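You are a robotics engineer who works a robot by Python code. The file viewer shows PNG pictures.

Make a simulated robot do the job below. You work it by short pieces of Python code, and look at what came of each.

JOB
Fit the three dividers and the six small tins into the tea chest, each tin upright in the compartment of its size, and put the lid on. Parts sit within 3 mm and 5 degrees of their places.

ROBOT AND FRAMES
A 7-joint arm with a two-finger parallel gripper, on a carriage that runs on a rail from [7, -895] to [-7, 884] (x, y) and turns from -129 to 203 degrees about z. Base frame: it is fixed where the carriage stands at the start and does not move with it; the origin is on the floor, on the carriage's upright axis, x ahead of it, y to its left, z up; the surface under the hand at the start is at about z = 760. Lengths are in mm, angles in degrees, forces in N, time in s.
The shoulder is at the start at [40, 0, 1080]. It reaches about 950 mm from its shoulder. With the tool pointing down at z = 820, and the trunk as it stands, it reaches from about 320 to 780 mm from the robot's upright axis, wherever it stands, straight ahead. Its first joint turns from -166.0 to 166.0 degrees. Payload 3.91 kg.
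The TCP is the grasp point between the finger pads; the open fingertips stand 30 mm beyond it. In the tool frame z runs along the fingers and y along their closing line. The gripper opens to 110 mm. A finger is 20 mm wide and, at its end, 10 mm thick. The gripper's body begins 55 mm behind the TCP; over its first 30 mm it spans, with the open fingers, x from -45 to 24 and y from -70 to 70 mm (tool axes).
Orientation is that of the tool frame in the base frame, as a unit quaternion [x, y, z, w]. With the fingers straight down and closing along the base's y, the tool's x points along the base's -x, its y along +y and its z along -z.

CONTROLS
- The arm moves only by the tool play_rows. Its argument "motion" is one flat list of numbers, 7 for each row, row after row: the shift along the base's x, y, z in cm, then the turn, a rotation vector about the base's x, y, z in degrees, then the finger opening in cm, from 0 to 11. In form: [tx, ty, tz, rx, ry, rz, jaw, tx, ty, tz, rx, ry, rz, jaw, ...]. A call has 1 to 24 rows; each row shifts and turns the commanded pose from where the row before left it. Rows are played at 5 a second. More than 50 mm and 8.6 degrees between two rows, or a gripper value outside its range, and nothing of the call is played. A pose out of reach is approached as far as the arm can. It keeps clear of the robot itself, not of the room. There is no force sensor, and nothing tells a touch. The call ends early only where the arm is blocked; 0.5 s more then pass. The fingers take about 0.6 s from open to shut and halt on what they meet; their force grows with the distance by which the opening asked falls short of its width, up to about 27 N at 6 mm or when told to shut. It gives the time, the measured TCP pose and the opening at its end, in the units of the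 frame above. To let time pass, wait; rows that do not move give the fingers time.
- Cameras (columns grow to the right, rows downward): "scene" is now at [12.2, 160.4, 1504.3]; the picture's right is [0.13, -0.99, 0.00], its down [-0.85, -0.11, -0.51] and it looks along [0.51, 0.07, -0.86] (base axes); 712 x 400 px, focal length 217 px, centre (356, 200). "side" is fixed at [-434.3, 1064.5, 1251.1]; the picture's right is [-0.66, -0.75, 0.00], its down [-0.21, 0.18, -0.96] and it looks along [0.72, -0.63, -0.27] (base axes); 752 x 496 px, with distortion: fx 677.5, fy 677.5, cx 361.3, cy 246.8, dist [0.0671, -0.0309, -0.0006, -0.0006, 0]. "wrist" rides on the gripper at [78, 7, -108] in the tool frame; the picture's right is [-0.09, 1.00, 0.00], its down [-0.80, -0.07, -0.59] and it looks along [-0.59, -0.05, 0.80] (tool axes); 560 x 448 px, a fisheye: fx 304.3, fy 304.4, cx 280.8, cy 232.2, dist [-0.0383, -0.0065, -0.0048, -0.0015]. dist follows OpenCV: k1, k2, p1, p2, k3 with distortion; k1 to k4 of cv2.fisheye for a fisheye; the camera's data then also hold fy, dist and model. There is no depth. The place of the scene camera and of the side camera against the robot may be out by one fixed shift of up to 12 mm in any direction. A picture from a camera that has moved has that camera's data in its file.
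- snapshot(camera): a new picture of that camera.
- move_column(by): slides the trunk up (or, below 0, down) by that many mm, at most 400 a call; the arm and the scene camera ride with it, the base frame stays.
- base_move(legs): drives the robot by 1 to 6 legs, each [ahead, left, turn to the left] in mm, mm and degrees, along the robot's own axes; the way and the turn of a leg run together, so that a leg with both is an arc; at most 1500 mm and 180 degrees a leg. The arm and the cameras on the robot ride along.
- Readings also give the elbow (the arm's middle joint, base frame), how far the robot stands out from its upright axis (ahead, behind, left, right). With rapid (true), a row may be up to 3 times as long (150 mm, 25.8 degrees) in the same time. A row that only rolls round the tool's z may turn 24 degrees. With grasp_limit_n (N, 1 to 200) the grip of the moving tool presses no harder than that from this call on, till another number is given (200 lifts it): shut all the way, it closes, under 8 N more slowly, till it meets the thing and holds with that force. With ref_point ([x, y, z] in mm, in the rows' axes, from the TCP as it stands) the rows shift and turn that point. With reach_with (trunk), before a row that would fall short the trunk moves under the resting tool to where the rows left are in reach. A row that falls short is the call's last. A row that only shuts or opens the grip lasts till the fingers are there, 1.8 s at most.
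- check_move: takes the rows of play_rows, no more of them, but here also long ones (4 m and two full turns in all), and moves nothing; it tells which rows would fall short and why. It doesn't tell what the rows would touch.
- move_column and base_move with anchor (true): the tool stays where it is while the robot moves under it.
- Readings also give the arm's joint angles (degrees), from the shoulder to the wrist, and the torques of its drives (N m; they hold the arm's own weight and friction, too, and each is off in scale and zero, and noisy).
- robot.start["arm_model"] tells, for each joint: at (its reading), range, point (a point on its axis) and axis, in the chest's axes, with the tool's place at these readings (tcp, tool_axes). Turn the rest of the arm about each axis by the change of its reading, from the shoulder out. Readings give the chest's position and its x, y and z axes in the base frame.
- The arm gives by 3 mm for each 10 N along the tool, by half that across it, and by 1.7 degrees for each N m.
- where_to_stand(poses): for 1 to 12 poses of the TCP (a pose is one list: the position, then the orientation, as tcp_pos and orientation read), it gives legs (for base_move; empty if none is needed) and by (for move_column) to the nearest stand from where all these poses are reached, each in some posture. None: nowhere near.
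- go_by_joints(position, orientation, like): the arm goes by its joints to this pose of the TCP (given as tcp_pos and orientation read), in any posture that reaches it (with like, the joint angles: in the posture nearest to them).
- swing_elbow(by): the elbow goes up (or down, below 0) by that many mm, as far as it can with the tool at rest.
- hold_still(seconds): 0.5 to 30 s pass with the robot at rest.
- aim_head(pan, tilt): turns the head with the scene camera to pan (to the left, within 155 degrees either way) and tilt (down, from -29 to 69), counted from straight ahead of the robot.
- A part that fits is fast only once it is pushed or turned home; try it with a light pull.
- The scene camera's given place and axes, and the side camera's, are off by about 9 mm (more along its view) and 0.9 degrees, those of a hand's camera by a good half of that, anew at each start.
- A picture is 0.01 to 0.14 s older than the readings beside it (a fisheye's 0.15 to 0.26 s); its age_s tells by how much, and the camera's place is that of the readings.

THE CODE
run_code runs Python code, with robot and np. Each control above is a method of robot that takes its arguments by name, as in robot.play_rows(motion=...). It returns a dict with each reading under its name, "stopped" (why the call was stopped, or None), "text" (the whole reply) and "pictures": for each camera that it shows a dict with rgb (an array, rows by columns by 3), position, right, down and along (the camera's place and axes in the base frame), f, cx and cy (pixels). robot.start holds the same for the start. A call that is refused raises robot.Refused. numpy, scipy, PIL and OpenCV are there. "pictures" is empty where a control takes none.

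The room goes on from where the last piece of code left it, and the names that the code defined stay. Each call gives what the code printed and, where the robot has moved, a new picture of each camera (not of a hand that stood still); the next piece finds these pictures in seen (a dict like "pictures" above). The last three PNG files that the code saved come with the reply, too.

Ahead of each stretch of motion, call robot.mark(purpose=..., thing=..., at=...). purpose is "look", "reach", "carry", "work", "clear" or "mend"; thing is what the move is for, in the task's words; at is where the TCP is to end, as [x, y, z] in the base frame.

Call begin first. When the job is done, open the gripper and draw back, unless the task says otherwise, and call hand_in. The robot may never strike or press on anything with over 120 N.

Request:
begin()

```text
The code runs in /workdir/runs/start0.
time_s: 0.0
tcp_pos: [489.4, 51.8, 1030.2]
orientation: [0.0, 1.0, 0.0, 0.001]
opening: 110.0
joint angles: [-6.0, 17.2, 0.6, 111.8, -0.3, 51.0, 6.8]
joint torques: [-1.48, -15.29, -1.04, -7.13, 0.1, -0.07, -0.06]
elbow: [190.7, 15.5, 1431.4]
trunk travel left (down, up): [-525.0, 65.0]
robot x, y, heading: [2.2, 1.5, 0.2]
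stands out: [539.0, 209.0, 1095.0, 1106.0]
chest position: [0.1, 0.2, 1080.5]
chest axes: [[1.0, 0.0, 0.0], [0.0, 1.0, 0.0], [0.0, 0.0, 1.0]]
head pan, tilt: [7.4, 59.2]
at 0 s; pictures: scene, wrist, side
```

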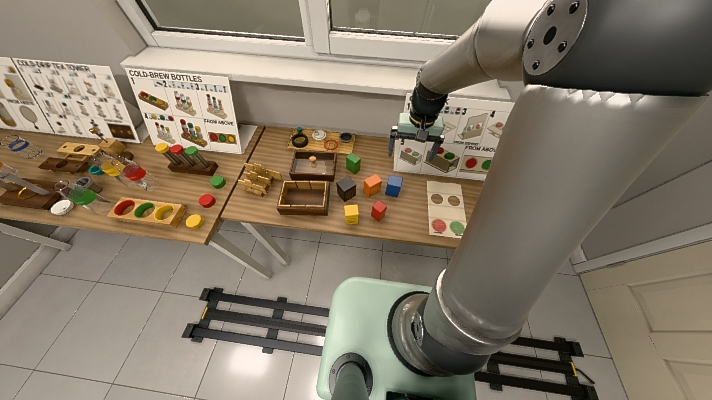

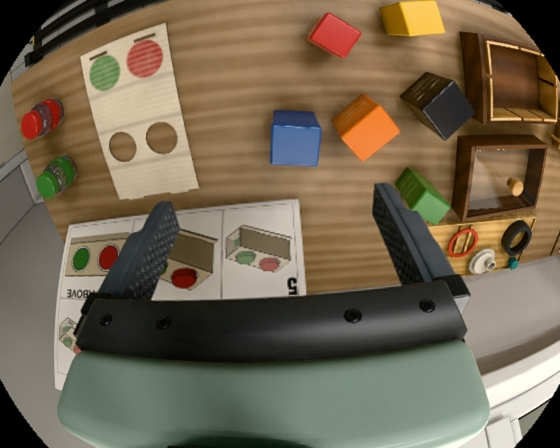

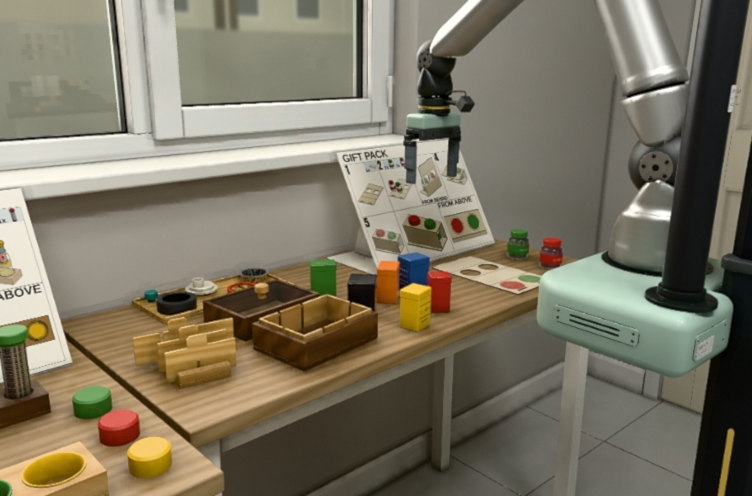

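```python
import numpy as np, cv2, json
from PIL import Image
S=robot.start
print(S.keys())
for k,v in S.items():
    if k not in('pictures',): print(k, v)
for c,p in S['pictures'].items():
    print(c,{k:(v if k!='rgb' else v.shape) for k,v in p.items()})
def crop(p,x0,y0,x1,y1,s,name):
    im=p['rgb'] if isinstance(p,dict) else p
    c=cv2.resize(np.ascontiguousarray(im[y0:y1,x0:x1]),None,fx=s,fy=s,interpolation=cv2.INTER_CUBIC)
    Image.fromarray(c).save(name)
P0=S['pictures']
crop(P0['scene'],225,115,425,235,7,'a.png')
crop(P0['side'],110,230,470,410,4,'b.png')
crop(P0['wrist'],250,0,560,290,4,'c.png')
```

```text
dict_keys(['stopped', 'text', 'time_s', 'tcp_pos', 'orientation', 'opening', 'joint angles', 'joint torques', 'elbow', 'trunk travel left (down, up)', 'robot x, y, heading', 'stands out', 'chest position', 'chest axes', 'head pan, tilt', 'pictures', 'arm_model'])
stopped None
text time_s: 0.0
tcp_pos: [489.4, 51.8, 1030.2]
orientation: [0.0, 1.0, 0.0, 0.001]
opening: 110.0
joint angles: [-6.0, 17.2, 0.6, 111.8, -0.3, 51.0, 6.8]
joint torques: [-1.48, -15.29, -1.04, -7.13, 0.1, -0.07, -0.06]
elbow: [190.7, 15.5, 1431.4]
trunk travel left (down, up): [-525.0, 65.0]
robot x, y, heading: [2.2, 1.5, 0.2]
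stands out: [539.0, 209.0, 1095.0, 1106.0]
chest position: [0.1, 0.2, 1080.5]
chest axes: [[1.0, 0.0, 0.0], [0.0, 1.0, 0.0], [0.0, 0.0, 1.0]]
head pan, tilt: [7.4, 59.2]
time_s 0.0
tcp_pos [489.4, 51.8, 1030.2]
orientation [0.0, 1.0, 0.0, 0.001]
opening 110.0
joint angles [-6.0, 17.2, 0.6, 111.8, -0.3, 51.0, 6.8]
joint torques [-1.48, -15.29, -1.04, -7.13, 0.1, -0.07, -0.06]
elbow [190.7, 15.5, 1431.4]
trunk travel left (down, up) [-525.0, 65.0]
robot x, y, heading [2.2, 1.5, 0.2]
stands out [539.0, 209.0, 1095.0, 1106.0]
chest position [0.1, 0.2, 1080.5]
chest axes [[1.0, 0.0, 0.0], [0.0, 1.0, 0.0], [0.0, 0.0, 1.0]]
head pan, tilt [7.4, 59.2]
arm_model {'at': [-6.01, 17.21, 0.64, 111.78, -0.25, 51.0, 6.78], 'range': [[-164.0, 164.0], [-84.0, 118.0], [-147.0, 147.0], [2.0, 147.0], [-164.0, 164.0], [-115.0, 115.0], [-172.0, 172.0]], 'point': [[40.0, 0.0, -160.0], [40.0, 0.0, 0.0], [73.5, 3.5, 108.9], [187.7, 16.0, 351.8], [300.2, 29.2, 308.7], [489.2, 51.6, 154.7], [489.2, 51.6, 84.7]], 'axis': [[0.0, 0.0, -1.0], [-0.1047, 0.9945, 0.0], [0.2942, 0.031, 0.9552], [-0.1153, 0.9933, 0.0033], [0.7718, 0.0917, -0.6292], [-0.1181, 0.993, -0.0001], [0.0001, -0.0001, -1.0]], 'slides': [False, False, False, False, False, False, False], 'tcp': [489.2, 51.6, -50.3], 'tool_axes': [[-1.0, -0.0001, -0.0001], [-0.0001, 1.0, -0.0001], [0.0001, -0.0001, -1.0]]}
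scene {'position': array([  12.2,  160.4, 1504.3]), 'right': array([ 0.1296, -0.9916,  0.    ]), 'down': array([-0.8513, -0.1112, -0.5128]), 'along': array([ 0.5085,  0.0664, -0.8585]), 'f': 216.7, 'cx': 356.0, 'cy': 200.0, 'age_s': 0.031, 'rgb': (400, 712, 3)}
wrist {'position': array([ 410.6,   59.5, 1138.6]), 'right': array([ 8.700e-02,  9.962e-01, -4.000e-04]), 'down': array([ 0.8014, -0.0697,  0.5941]), 'along': array([ 0.5917, -0.0521, -0.8045]), 'f': 304.3, 'cx': 280.8, 'cy': 232.2, 'fy': 304.4, 'dist': array([-0.0383, -0.0065, -0.0048, -0.0015]), 'model': 'fisheye', 'age_s': 0.199, 'rgb': (448, 560, 3)}
side {'position': array([-434.3, 1064.5, 1251.1]), 'right': array([-0.6591, -0.7521,  0.    ]), 'down': array([-0.206 ,  0.1806, -0.9617]), 'along': array([ 0.7233, -0.6338, -0.274 ]), 'f': 677.5, 'cx': 361.3, 'cy': 246.8, 'fy': 677.5, 'dist': array([ 0.0671, -0.0309, -0.0006, -0.0006,  0.    ]), 'model': 'radial', 'age_s': 0.041, 'rgb': (496, 752, 3)}
at 0 s; pictures: a.png, b.png, c.png
```

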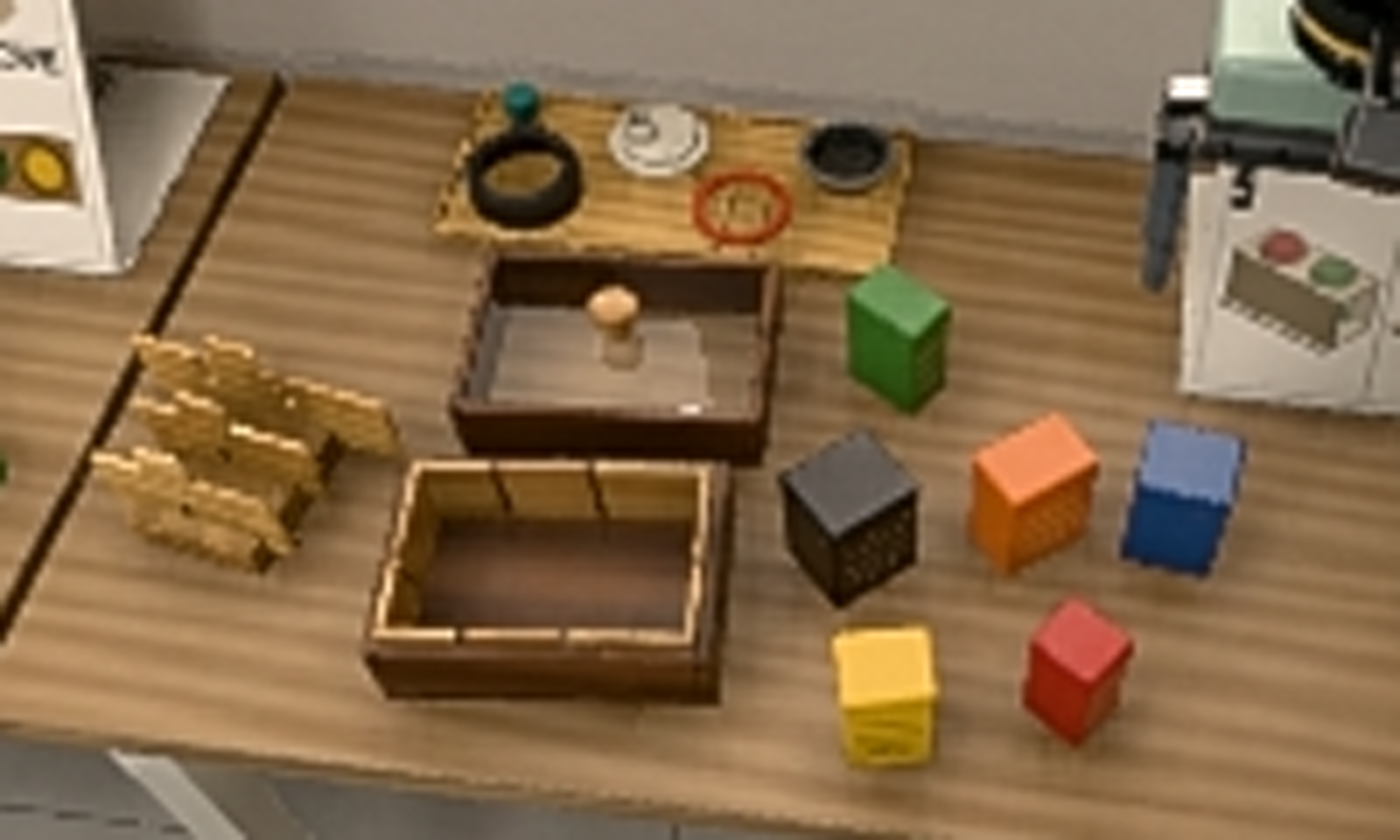

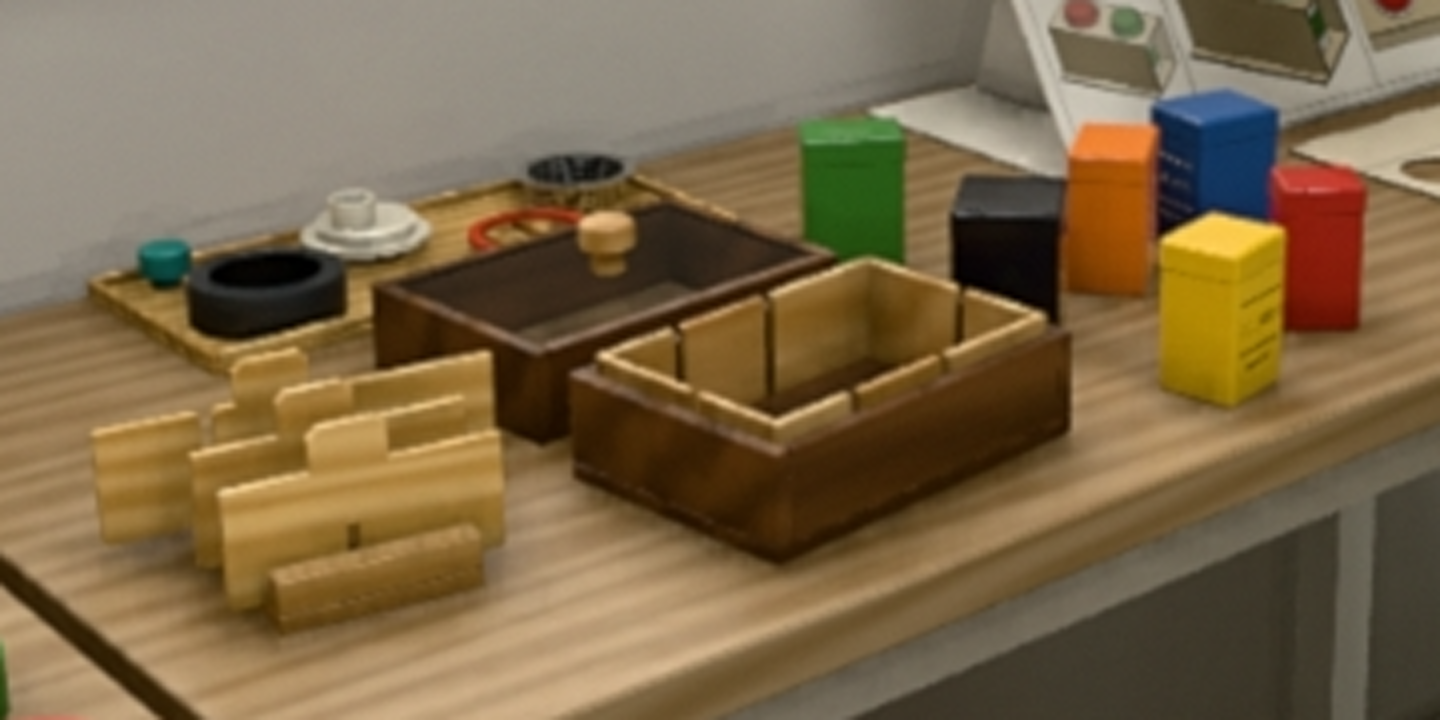

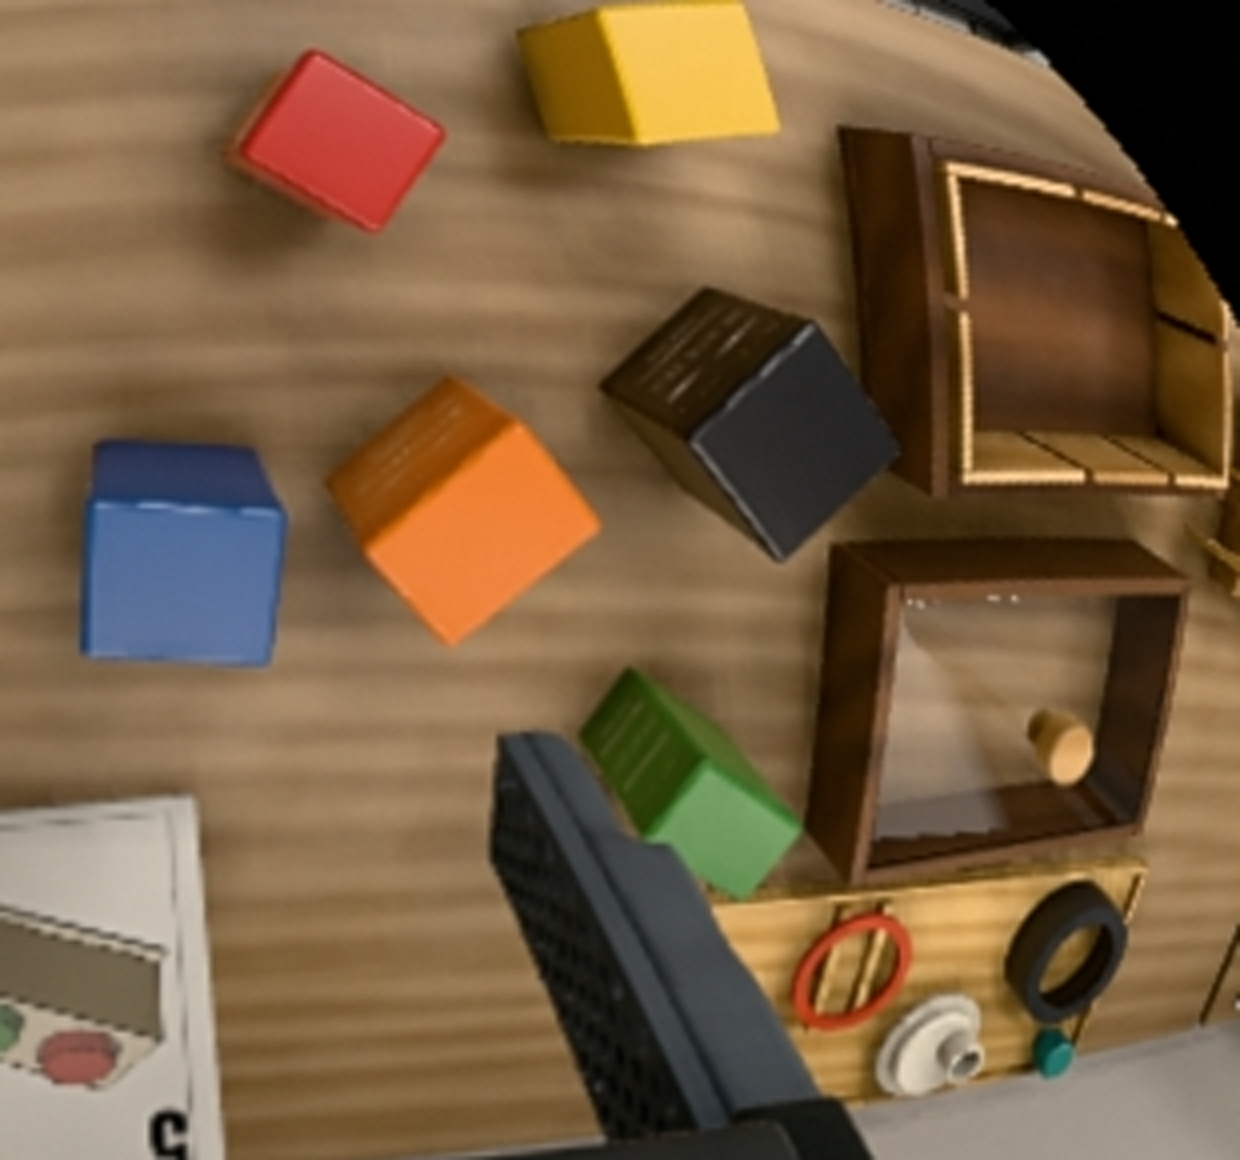

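```python
from scipy.spatial.transform import Rotation as Rot
from scipy.optimize import least_squares
def camR(p): 
    M=np.array([p['right'],p['down'],p['along']],float)
    u,s,vt=np.linalg.svd(M); return u@vt
def proj(p,X):
    X=np.atleast_2d(np.array(X,float)); c=(X-p['position'])@camR(p).T
    x=c[:,0]/c[:,2]; y=c[:,1]/c[:,2]
    m=p.get('model')
    if m=='fisheye':
        r=np.hypot(c[:,0],c[:,1]); th=np.arctan2(r,c[:,2]); k=p['dist']
        td=th*(1+k[0]*th**2+k[1]*th**4+k[2]*th**6+k[3]*th**8)
        x=td*c[:,0]/np.maximum(r,1e-9); y=td*c[:,1]/np.maximum(r,1e-9)
    elif m=='radial':
        k1,k2,p1,p2,k3=p['dist']; r2=x*x+y*y; g=1+k1*r2+k2*r2**2+k3*r2**3
        x,y=x*g+2*p1*x*y+p2*(r2+2*x*x), y*g+p1*(r2+2*y*y)+2*p2*x*y
    return np.c_[p['cx']+p['f']*x, p['cy']+p.get('fy',p['f'])*y]
def ray(p,uv):
    uv=np.atleast_2d(np.array(uv,float)); x=(uv[:,0]-p['cx'])/p['f']; y=(uv[:,1]-p['cy'])/p.get('fy',p['f'])
    m=p.get('model')
    if m=='fisheye':
        td=np.hypot(x,y); th=td.copy(); k=p['dist']
        for i in range(30):
            th=th-(th*(1+k[0]*th**2+k[1]*th**4+k[2]*th**6+k[3]*th**8)-td)/(1+3*k[0]*th**2+5*k[1]*th**4+7*k[2]*th**6+9*k[3]*th**8)
        d=np.c_[np.sin(th)*x/np.maximum(td,1e-9),np.sin(th)*y/np.maximum(td,1e-9),np.cos(th)]
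    else:
        if m=='radial':
            q=cv2.undistortPoints(np.c_[x,y].reshape(-1,1,2),np.eye(3),np.array(p['dist'])).reshape(-1,2); x,y=q[:,0],q[:,1]
        d=np.c_[x,y,np.ones_like(x)]
    d=d@camR(p); return d/np.linalg.norm(d,axis=1,keepdims=True)
def onz(p,uv,z):
    d=ray(p,uv); t=(z-p['position'][2])/d[:,2]; return p['position']+d*t[:,None]
def tri(obs):
    A=np.zeros((3,3)); b=np.zeros(3)
    for p,uv in obs:
        d=ray(p,uv)[0]; M=np.eye(3)-np.outer(d,d); A+=M; b+=M@p['position']
    X=np.linalg.solve(A,b)
    return X,[np.round(proj(p,X)[0]-np.array(uv),1) for p,uv in obs]
np.set_printoptions(precision=1,suppress=True,linewidth=160)
def cv_(x0,y0,s): return lambda u,v:(x0+(u+.5)/s-.5,y0+(v+.5)/s-.5)
A=cv_(225,115,7);B=cv_(110,230,4);C=cv_(250,0,4)
sc,sd,wr=P0['scene'],P0['side'],P0['wrist']
pts={
'chest liner near-right':[(sc,A(693,640)),(sd,B(1045,315)),(wr,C(948,165))],
'chest liner far-right':[(sc,A(710,464)),(sd,B(868,257)),(wr,C(965,482))],
'chest liner far-left':[(sc,A(412,464)),(sd,B(598,355)),(wr,C(1228,487))],
'chest liner near-left':[(sc,A(376,638)),(sd,B(778,430))],
'chest bottom near-right':[(sc,A(719,702)),(sd,B(1070,430)),(wr,C(838,128))],
'chest bottom near-left':[(sc,A(385,697)),(sd,B(780,563))],
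'knob top':[(sc,A(613,303)),(sd,B(607,220)),(wr,C(1070,750))],
'lid near right top':[(sc,A(767,417)),(sd,B(836,256)),(wr,C(890,585))],
'lid near left top':[(sc,A(450,405)),(sd,B(540,350)),(wr,C(1188,580))],
'lid far left top':[(sc,A(488,252)),(sd,B(374,287)),(wr,C(1143,830))],
'lid far right top':[(sc,A(780,260)),(sd,B(672,200)),(wr,C(857,882))],
'blue top':[(sc,A(1190,462)),(sd,B(1216,106)),(wr,C(182,585))],
'orange top':[(sc,A(1035,458)),(sd,B(1114,140)),(wr,C(484,535))],
'black top':[(sc,A(850,483)),(sd,B(1008,195)),(wr,C(796,442))],
'green top':[(sc,A(898,300)),(sd,B(852,130)),(wr,C(725,830))],
'red top':[(sc,A(1080,640)),(sd,B(1318,180)),(wr,C(343,140))],
'yellow top':[(sc,A(884,662)),(sd,B(1222,234)),(wr,C(690,70))],
'long tab':[(sc,A(228,345)),(sd,B(270,352))],
'mid tab':[(sc,A(198,400)),(sd,B(312,384))],
'front tab':[(sc,A(160,458)),(sd,B(347,420))],
}
for k,o in pts.items(): print(k,*tri(o))
```

```text
chest liner near-right [384.2 320.7 816.8] [array([ 2.1, -1.1]), array([1.9, 4.2]), array([6.7, 1.4])]
chest liner far-right [493.4 334.  817.9] [array([ 1.9, -0.6]), array([1.2, 3.5]), array([6. , 1.7])]
chest liner far-left [471.3 496.8 818.6] [array([ 2.2, -0.5]), array([0.3, 4.4]), array([4.7, 1.4])]
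chest liner near-left [355.9 487.8 826.4] [array([-0.3, -0.5]), array([1.1, 0.8])]
chest bottom near-right [377.5 311.1 762.4] [array([ 2.1, -1.1]), array([2.1, 4. ]), array([6.6, 0.9])]
chest bottom near-left [346.3 495.5 776.2] [array([-0.2, -0.4]), array([1. , 0.7])]
knob top [592.  411.5 827.3] [array([ 1.7, -0.2]), array([1.1, 3.9]), array([5. , 2.9])]
lid near right top [539.8 315.1 802.6] [array([ 0.9, -0.3]), array([1.9, 2.8]), array([4.2, 2.6])]
lid near left top [521.7 493.8 805.3] [array([ 2.1, -0.1]), array([0.5, 4.1]), array([4.8, 2.4])]
lid far left top [643.7 507.2 804.2] [array([ 1.6, -0.3]), array([0.3, 3.4]), array([3.6, 1.2])]
lid far right top [661.3 328.5 803.6] [array([ 1. , -0.4]), array([0.9, 2.4]), array([3.3, 1.2])]
blue top [522.2  72.3 834.3] [array([ 1.5, -1.7]), array([2.4, 2.3]), array([ 7.1, -1.2])]
orange top [513.2 155.6 833.4] [array([ 1.7, -1.4]), array([2.3, 3. ]), array([7.7, 0.4])]
black top [483.5 253.6 831.9] [array([ 1.8, -1.1]), array([2.3, 3.9]), array([7.3, 1.7])]
green top [615.  246.1 832.9] [array([ 1.5, -0.9]), array([1.7, 3.3]), array([5.7, 1.5])]
red top [404.1 121.8 832.2] [array([ 2.1, -1.7]), array([2.6, 2.9]), array([ 9.2, -0.7])]
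yellow top [376.  218.  833.1] [array([ 2.3, -1.2]), array([2.4, 3.7]), array([9.2, 1.3])]
long tab [516.8 618.8 846.1] [array([-0.1, -0.2]), array([0.4, 0.4])]
mid tab [477.4 621.3 845.4] [array([-0.1, -0.2]), array([0.4, 0.3])]
front tab [437.6 627.6 844.8] [array([-0.1, -0.2]), array([0.5, 0.4])]
at 0 s; pictures: none, as the robot has not moved
```

```python
import pickle,os
LOG=[]
def keep(name,r=None,cams=('wrist','side','scene')):
    d={'name':name}
    for c in cams:
        q=robot.snapshot(camera=c); d[c]=q['pictures'][c]
        if c==cams[0]:
            for k in ('tcp_pos','orientation','opening','joint angles','joint torques','robot x, y, heading','chest position'):
                d[k]=q.get(k)
    LOG.append(d); pickle.dump(LOG,open('log.pkl','wb'))
    return d
LOG.append({'name':'start','wrist':wr,'side':sd,'scene':sc,'tcp_pos':S['tcp_pos'],'orientation':S['orientation'],'opening':110.})
robot.mark(purpose='reach',thing='long divider',at=[517,619,865])
r=robot.base_move(legs=[[0,330,0]])
print(r['text'])
d=keep('afterbase'); print({k:v for k,v in d.items() if k not in('wrist','side','scene')})
print({k:v for k,v in d['wrist'].items() if k!='rgb'})
crop(d['wrist'],0,0,560,300,3,'a.png')
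```

```text
time_s: 2.3
tcp_pos: [486.8, 377.2, 1029.7]
orientation: [0.002, 1.0, 0.0, 0.001]
opening: 110.0
joint angles: [-6.0, 17.2, 0.6, 111.8, -0.3, 51.0, 6.8]
joint torques: [-1.11, -15.62, -0.94, -7.83, 0.13, 0.01, -0.1]
elbow: [184.2, 342.7, 1434.3]
trunk travel left (down, up): [-525.0, 65.0]
robot x, y, heading: [-2.4, 326.2, -0.5]
stands out: [539.0, 209.0, 769.0, 1433.0]
chest position: [-2.6, 326.8, 1080.1]
chest axes: [[1.0, -0.004, -0.0004], [0.004, 1.0, 0.0001], [0.0004, -0.0001, 1.0]]
head pan, tilt: [7.4, 59.1]
{'name': 'afterbase', 'tcp_pos': None, 'orientation': None, 'opening': None, 'joint angles': None, 'joint torques': None, 'robot x, y, heading': None, 'chest position': None}
{'position': array([ 408.1,  382.3, 1137.9]), 'right': array([ 0.1,  1. , -0. ]), 'down': array([ 0.8, -0.1,  0.6]), 'along': array([ 0.6, -0.1, -0.8]), 'f': 304.3, 'cx': 280.8, 'cy': 232.2, 'fy': 304.4, 'dist': array([-0., -0., -0., -0.]), 'model': 'fisheye', 'age_s': 0.207}
at 2 s; pictures: scene, wrist, side, a.png
```

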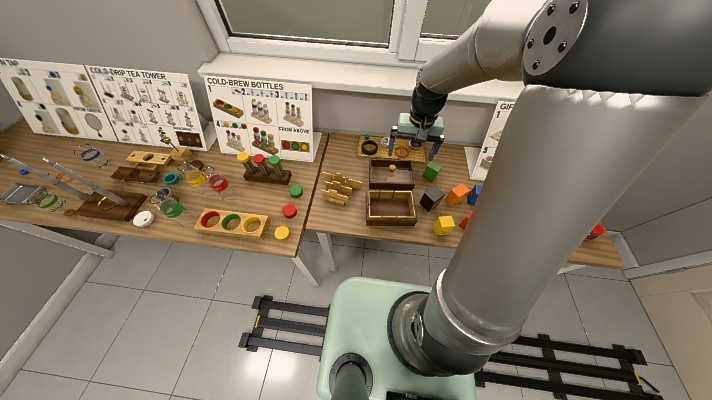

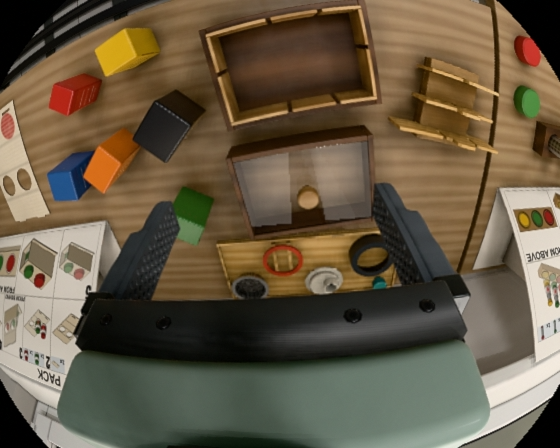

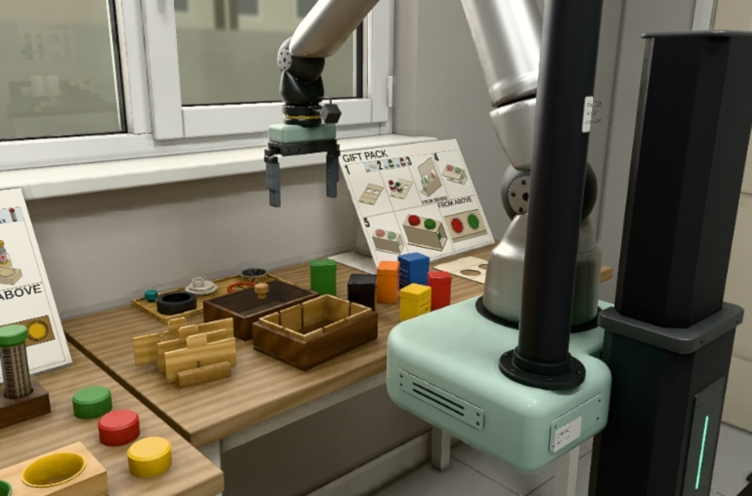

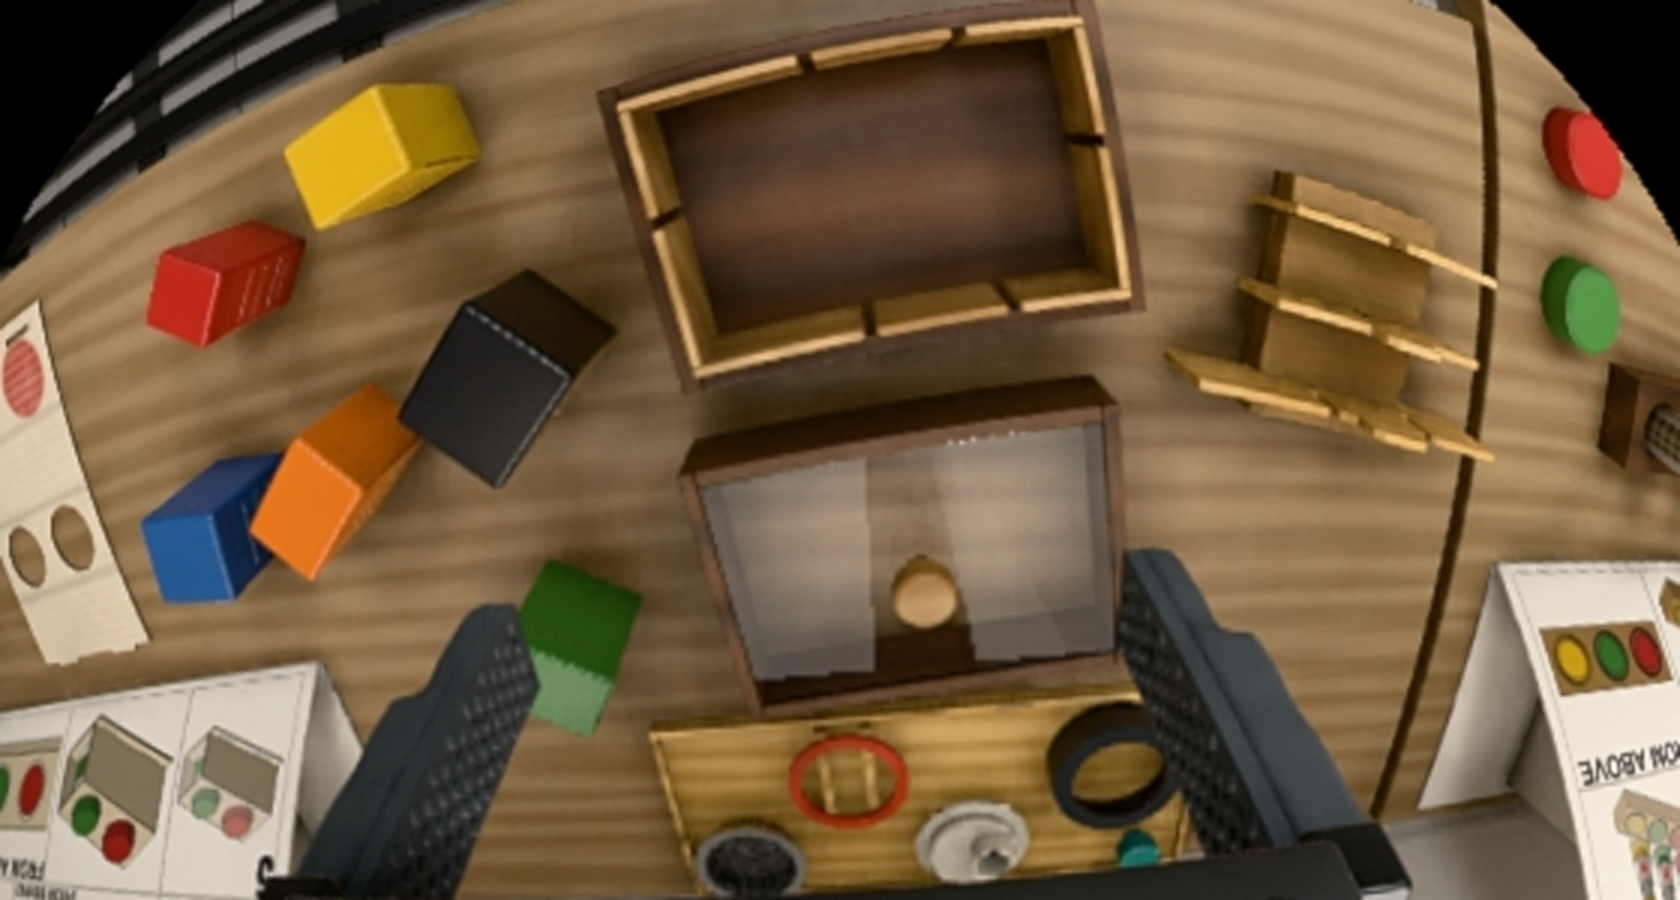

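```python
q=robot.snapshot(camera='wrist'); print(q.keys(), q['text'])
LOG[-1].update({k:r[k] for k in ('tcp_pos','orientation','opening','joint angles')})
LAST=r
def keep(name,cams=('wrist','side','scene')):
    d={'name':name}
    for c in cams:
        q=robot.snapshot(camera=c); d[c]=q['pictures'][c]
    for k in ('tcp_pos','orientation','opening','joint angles','joint torques','robot x, y, heading','chest position'):
        d[k]=LAST.get(k)
    LOG.append(d); pickle.dump(LOG,open('log.pkl','wb'))
    return d
np.set_printoptions(precision=2,suppress=True,linewidth=160)
d1=LOG[-1]
print(np.abs(q['pictures']['wrist']['rgb'].astype(float)-d1['wrist']['rgb']).mean())
crop(d1['wrist'],380,40,510,170,10,'a.png')
crop(d1['side'],125,305,245,395,12,'b.png')
crop(d1['scene'],315,150,425,235,12,'c.png')
```

```text
dict_keys(['stopped', 'text', 'taken', 'pictures']) taken
0.7882546768707483
at 2 s; pictures: a.png, b.png, c.png
```

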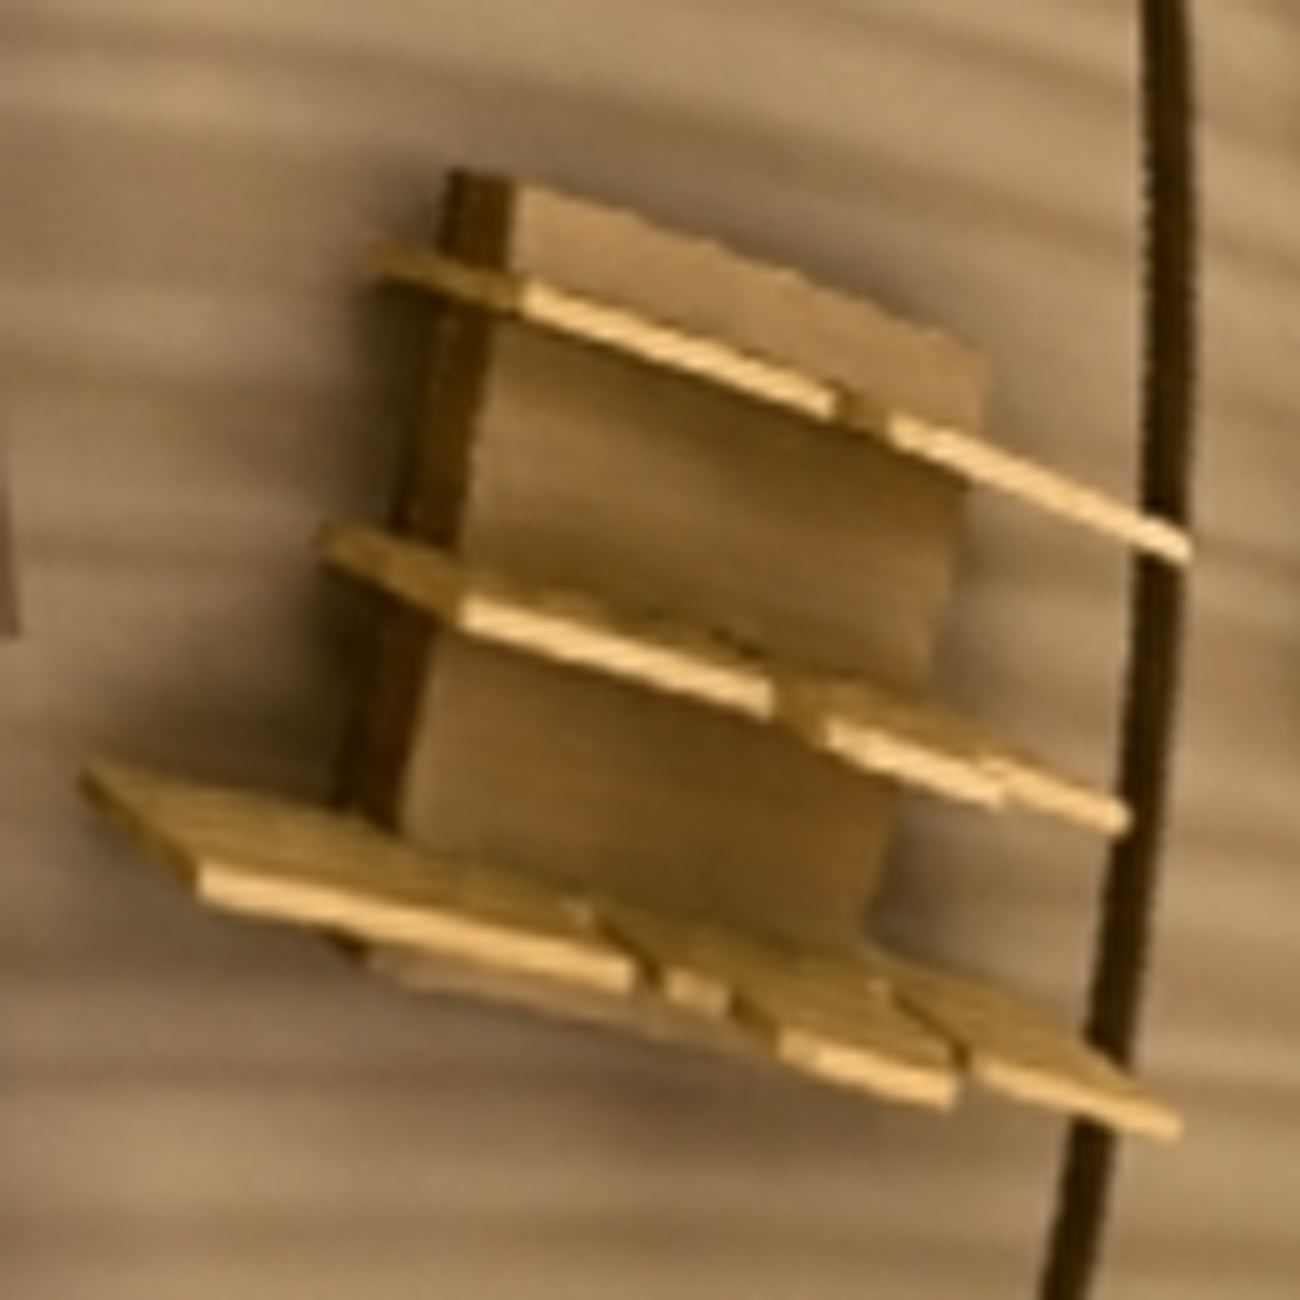

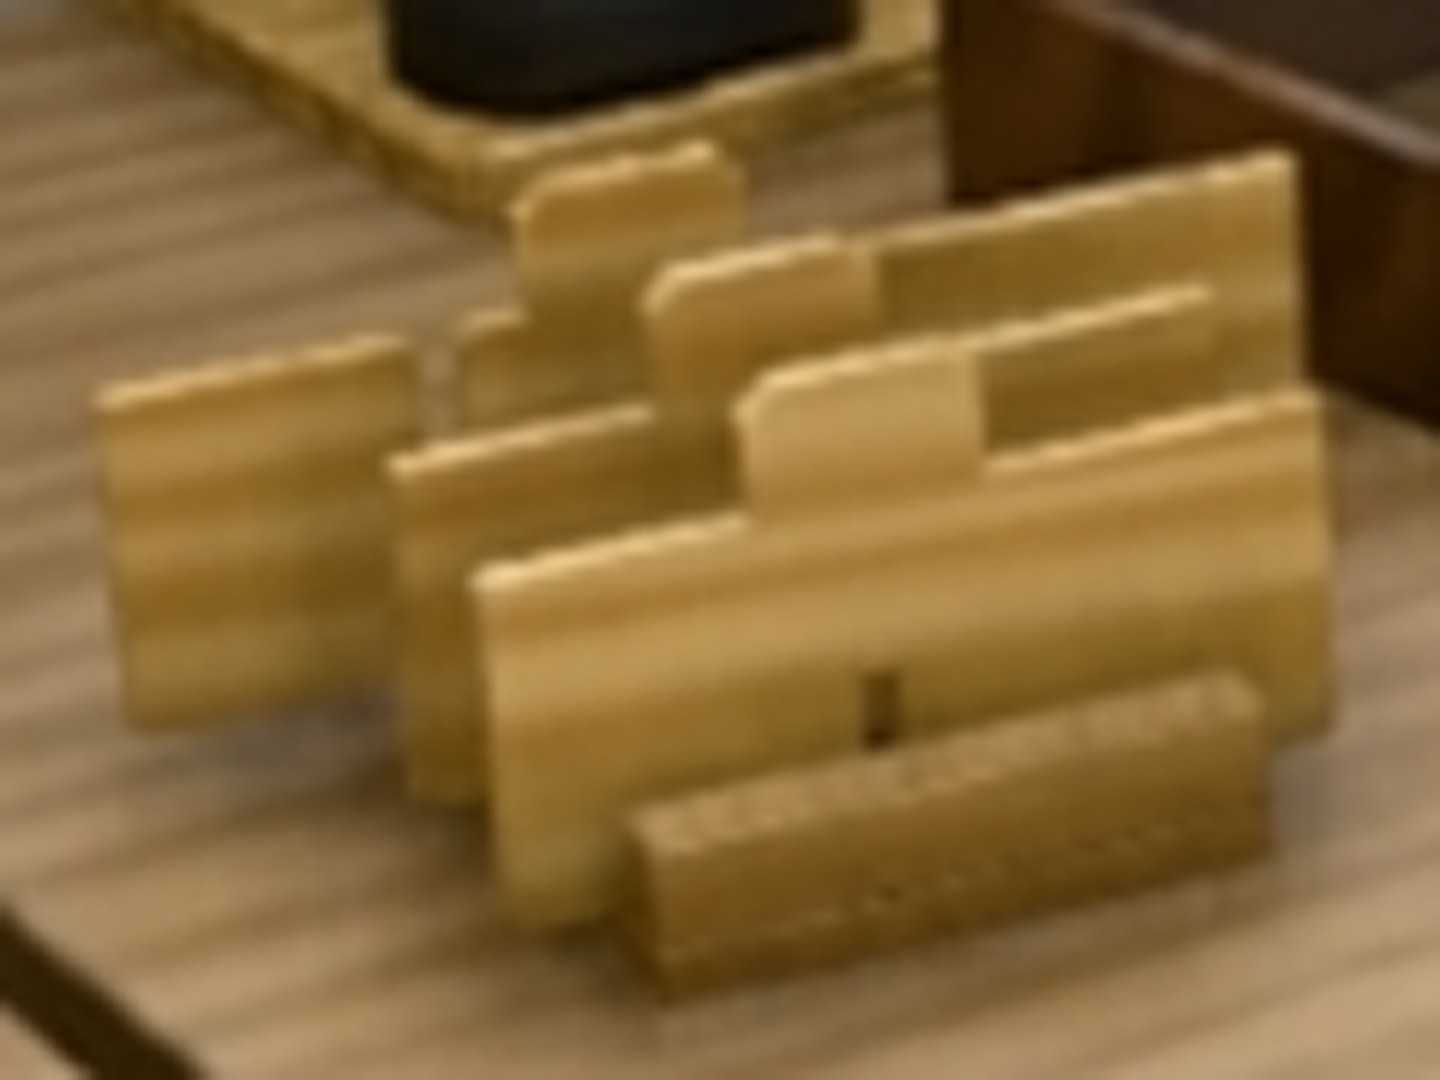

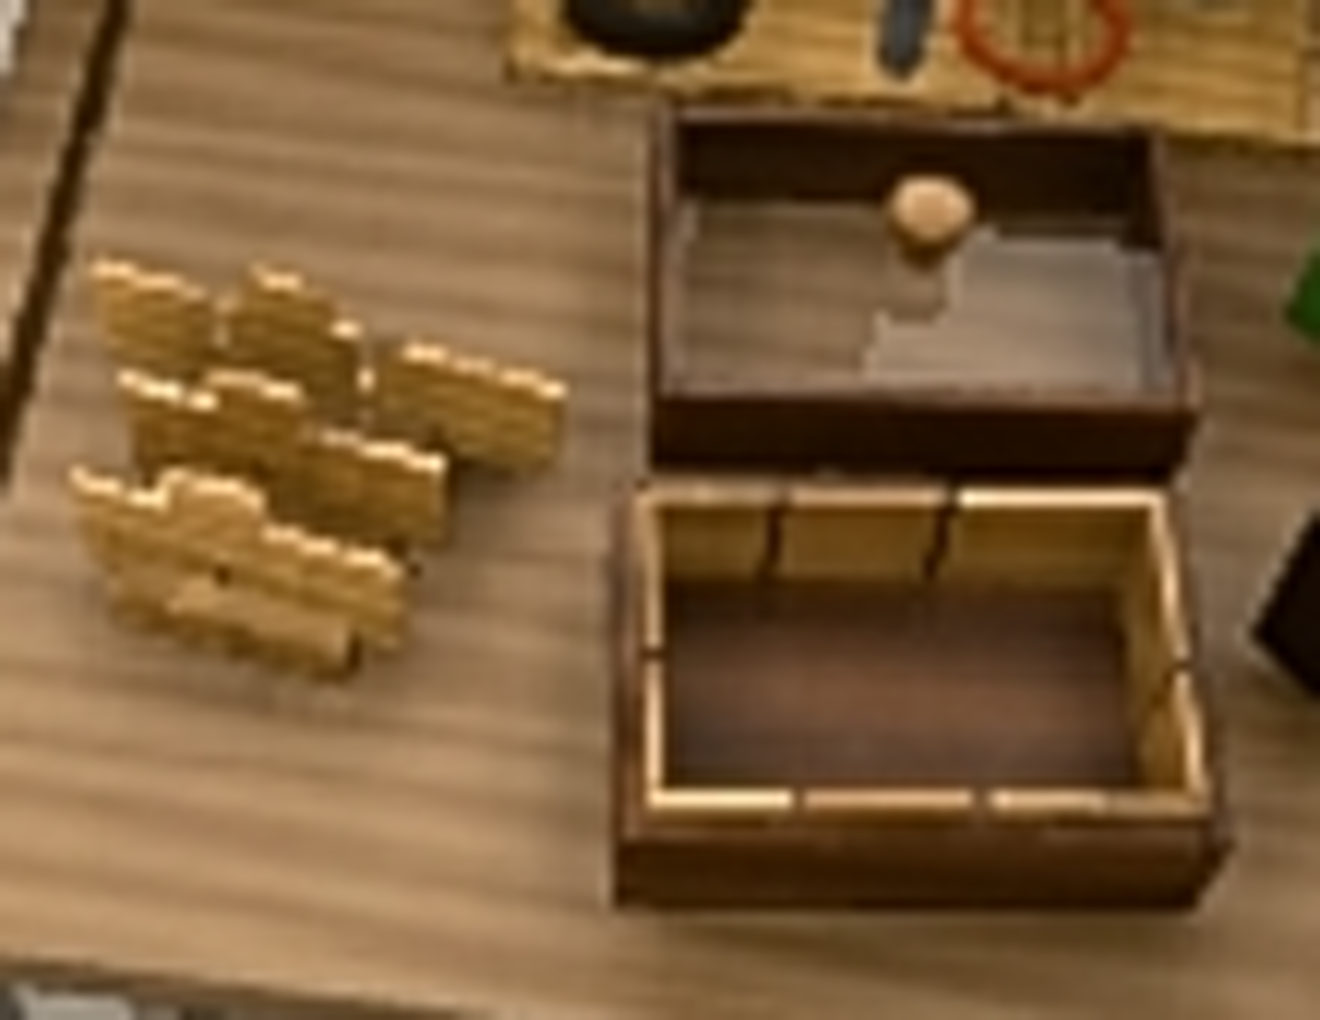

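```python
w1=d1['wrist']
D=cv_(0,0,3); E=cv_(380,40,10)
pts={
'chest liner near-right':[(wr,C(948,165)),(w1,D(618,105))],
'chest liner far-right':[(wr,C(965,482)),(w1,D(697,379))],
'chest liner far-left':[(wr,C(1228,487)),(w1,D(1130,299))],
'knob top':[(wr,C(1070,750)),(w1,D(925,599))],
'black top':[(wr,C(796,442)),(w1,D(485,395))],
'blue top':[(wr,C(182,585)),(w1,D(188,559))],
'red top':[(wr,C(343,140)),(w1,D(184,296))],
'orange top':[(wr,C(484,535)),(w1,D(305,515))],
}
for k,o in pts.items(): print(k,*tri(o))
for z in (812,816):
    print(z,onz(w1,[D(618,105),D(697,379),D(1130,299),D(1082,17)],z))
    print('grooves',onz(w1,[D(657,226),D(1100,141),D(805,62),D(958,35),D(870,331),D(1014,310)],z))
for z in (818,822):
  print(z,'long',onz(w1,[E(200,882),E(1180,1130)],z),'mid',onz(w1,[E(462,612),E(1128,822)],z),'front',onz(w1,[E(525,297),E(1192,550)],z))
print('tabs',onz(w1,[E(780,1048),E(958,1094),E(826,733),E(1003,793)],838))
```

```text
chest liner near-right [386.78 307.51 818.24] [array([0. , 0.9]), array([-0.2, -1.1])]
chest liner far-right [493.34 321.2  819.61] [array([0. , 1.2]), array([-0.2, -1.4])]
chest liner far-left [473.04 478.73 820.19] [array([0. , 1.1]), array([-0.1, -1.5])]
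knob top [588.88 397.45 827.69] [array([0.1, 1.2]), array([-0.1, -1.5])]
black top [483.61 243.62 830.95] [array([0. , 0.9]), array([-0.1, -0.9])]
blue top [524.71  64.77 831.28] [array([0. , 0.5]), array([-0.1, -0.4])]
red top [405.9  112.84 830.82] [array([0.1, 0.8]), array([-0.2, -0.6])]
orange top [514.99 147.15 833.03] [array([0.2, 1.9]), array([-0.3, -1.6])]
812 [[387.69 306.1  812.  ]
 [497.04 319.69 812.  ]
 [476.54 481.36 812.  ]
 [366.79 468.12 812.  ]]
grooves [[436.35 313.78 812.  ]
 [415.58 471.45 812.  ]
 [382.11 371.68 812.  ]
 [375.11 424.05 812.  ]
 [485.49 384.64 812.  ]
 [480.43 437.26 812.  ]]
816 [[387.94 307.03 816.  ]
 [495.95 320.45 816.  ]
 [475.7  480.15 816.  ]
 [367.29 467.07 816.  ]]
grooves [[436.   314.62 816.  ]
 [415.49 470.35 816.  ]
 [382.43 371.81 816.  ]
 [375.51 423.54 816.  ]
 [484.54 384.62 816.  ]
 [479.54 436.59 816.  ]]
818 long [[508.73 508.45 818.  ]
 [536.33 666.42 818.  ]] mid [[474.51 540.56 818.  ]
 [492.78 647.16 818.  ]] front [[435.6  547.71 818.  ]
 [453.72 654.11 818.  ]]
822 long [[507.47 506.88 822.  ]
 [534.73 662.86 822.  ]] mid [[473.68 538.58 822.  ]
 [491.72 643.85 822.  ]] front [[435.26 545.64 822.  ]
 [453.15 650.71 822.  ]]
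tabs [[520.45 579.36 838.  ]
 [525.3  608.38 838.  ]
 [480.84 580.86 838.  ]
 [485.82 609.02 838.  ]]
at 2 s; pictures: none, as the robot has not moved
```

```python
from scipy.interpolate import PchipInterpolator
R0=Rot.from_quat([0,1,0,0])
def Ryaw(psi): return Rot.from_euler('z',psi,degrees=True)*R0
def yaw_of(q):
    M=Rot.from_quat(q).as_matrix(); return np.degrees(np.arctan2(-M[0,1],M[1,1]))
def tilt_of(q):
    M=Rot.from_quat(q).as_matrix(); return np.degrees(M[:2,2])
CMD={'p':np.array(LAST['tcp_pos'],float),'R':Rot.from_quat(LAST['orientation']),'jaw':110.}
def plan(wps,step=38.,astep=8.0,nmin=2,ease=True,jaw_by=1.0):
    # wps: list of (pos, psi or Rotation, jaw)
    Ps=[CMD['p']]+[np.array(w[0],float) for w in wps]
    Rs=[CMD['R']]+[w[1] if isinstance(w[1],Rot) else Ryaw(w[1]) for w in wps]
    Js=[CMD['jaw']]+[float(w[2]) for w in wps]
    seg=[max(np.linalg.norm(Ps[i+1]-Ps[i])/step,np.degrees((Rs[i+1]*Rs[i].inv()).magnitude())/astep,1e-3) for i in range(len(wps))]
    s=np.r_[0,np.cumsum(seg)]
    n=max(nmin,int(np.ceil(s[-1]+(1.0 if ease else 0))))
    while True:
        w=np.ones(n)
        if ease and n>=3: w[0]=.55; w[-1]=.45
        u=np.cumsum(w)/w.sum()*s[-1]
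        out=[]
        for t in u:
            i=min(np.searchsorted(s,t-1e-9)-1,len(seg)-1); i=max(i,0); f=(t-s[i])/seg[i]
            dR=(Rs[i+1]*Rs[i].inv()).as_rotvec()
            out.append((Ps[i]+f*(Ps[i+1]-Ps[i]),Rot.from_rotvec(f*dR)*Rs[i],Js[i]+min(1,f/jaw_by)*(Js[i+1]-Js[i])))
        rows=[];p,R=CMD['p'],CMD['R']
        for pp,RR,j in out:
            rows.append(np.r_[(pp-p)/10,np.degrees((RR*R.inv()).as_rotvec()),j/10]);p,R=pp,RR
        rows=np.array(rows)
        if np.linalg.norm(rows[:,:3],axis=1).max()<4.9 and np.linalg.norm(rows[:,3:6],axis=1).max()<8.5: break
        n+=1
    return rows,out
def report(r):
    print('t',r['time_s'],'stopped',r['stopped'],'tcp',r['tcp_pos'],'yaw %.2f'%yaw_of(r['orientation']),'tilt',tilt_of(r['orientation']),'open',r['opening'])
    print('   cmd',CMD['p'],'yaw %.2f'%yaw_of(CMD['R'].as_quat()),'tilt',tilt_of(CMD['R'].as_quat()),'err',np.array(r['tcp_pos'])-CMD['p'],'q',r['joint angles'],'tau',r['joint torques'])
HIST=[]
def play(rows,out,**kw):
    global LAST
    for k in range(0,len(rows),24):
        r=robot.play_rows(motion=[float(x) for x in rows[k:k+24].ravel()],**kw)
        e=out[min(k+24,len(rows))-1]; CMD.update(p=e[0],R=e[1],jaw=e[2]); LAST=r
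        HIST.append((dict(CMD),{a:b for a,b in r.items() if a!='pictures'}))
        if r['stopped']: print('STOPPED',r['text']); break
    report(r); return r
def go(wps,kw={},**k):
    rows,out=plan(wps,**k); return play(rows,out,**kw)
def grip(j,**kw):
    return play(np.array([[0,0,0,0,0,0,j/10]]),[(CMD['p'],CMD['R'],float(j))],**kw)
rows,out=plan([([500,470,965],-48,70),([523,594,905],-100,24)])
print(len(rows)); print(robot.check_move(motion=[float(x) for x in rows.ravel()])['text'])
robot.mark(purpose='reach',thing='long divider',at=[523,594,850])
r=go([([500,470,965],-48,70)])
d=keep('way1')
crop(d['wrist'],0,0,560,300,3,'a.png')
```

```text
14
every row is in reach
t 4.0 stopped None tcp [499.3, 470.7, 964.3] yaw -48.01 tilt [ 0.06 -0.15] open 69.9
   cmd [500. 470. 965.] yaw -48.00 tilt [0. 0.] err [-0.7  0.7 -0.7] q [-22.9, 27.1, -6.7, 109.0, 4.2, 44.1, 61.7] tau [-1.1, -18.39, -1.87, -6.88, 0.15, -0.19, -0.09]
at 4 s; pictures: scene, wrist, side, a.png
```

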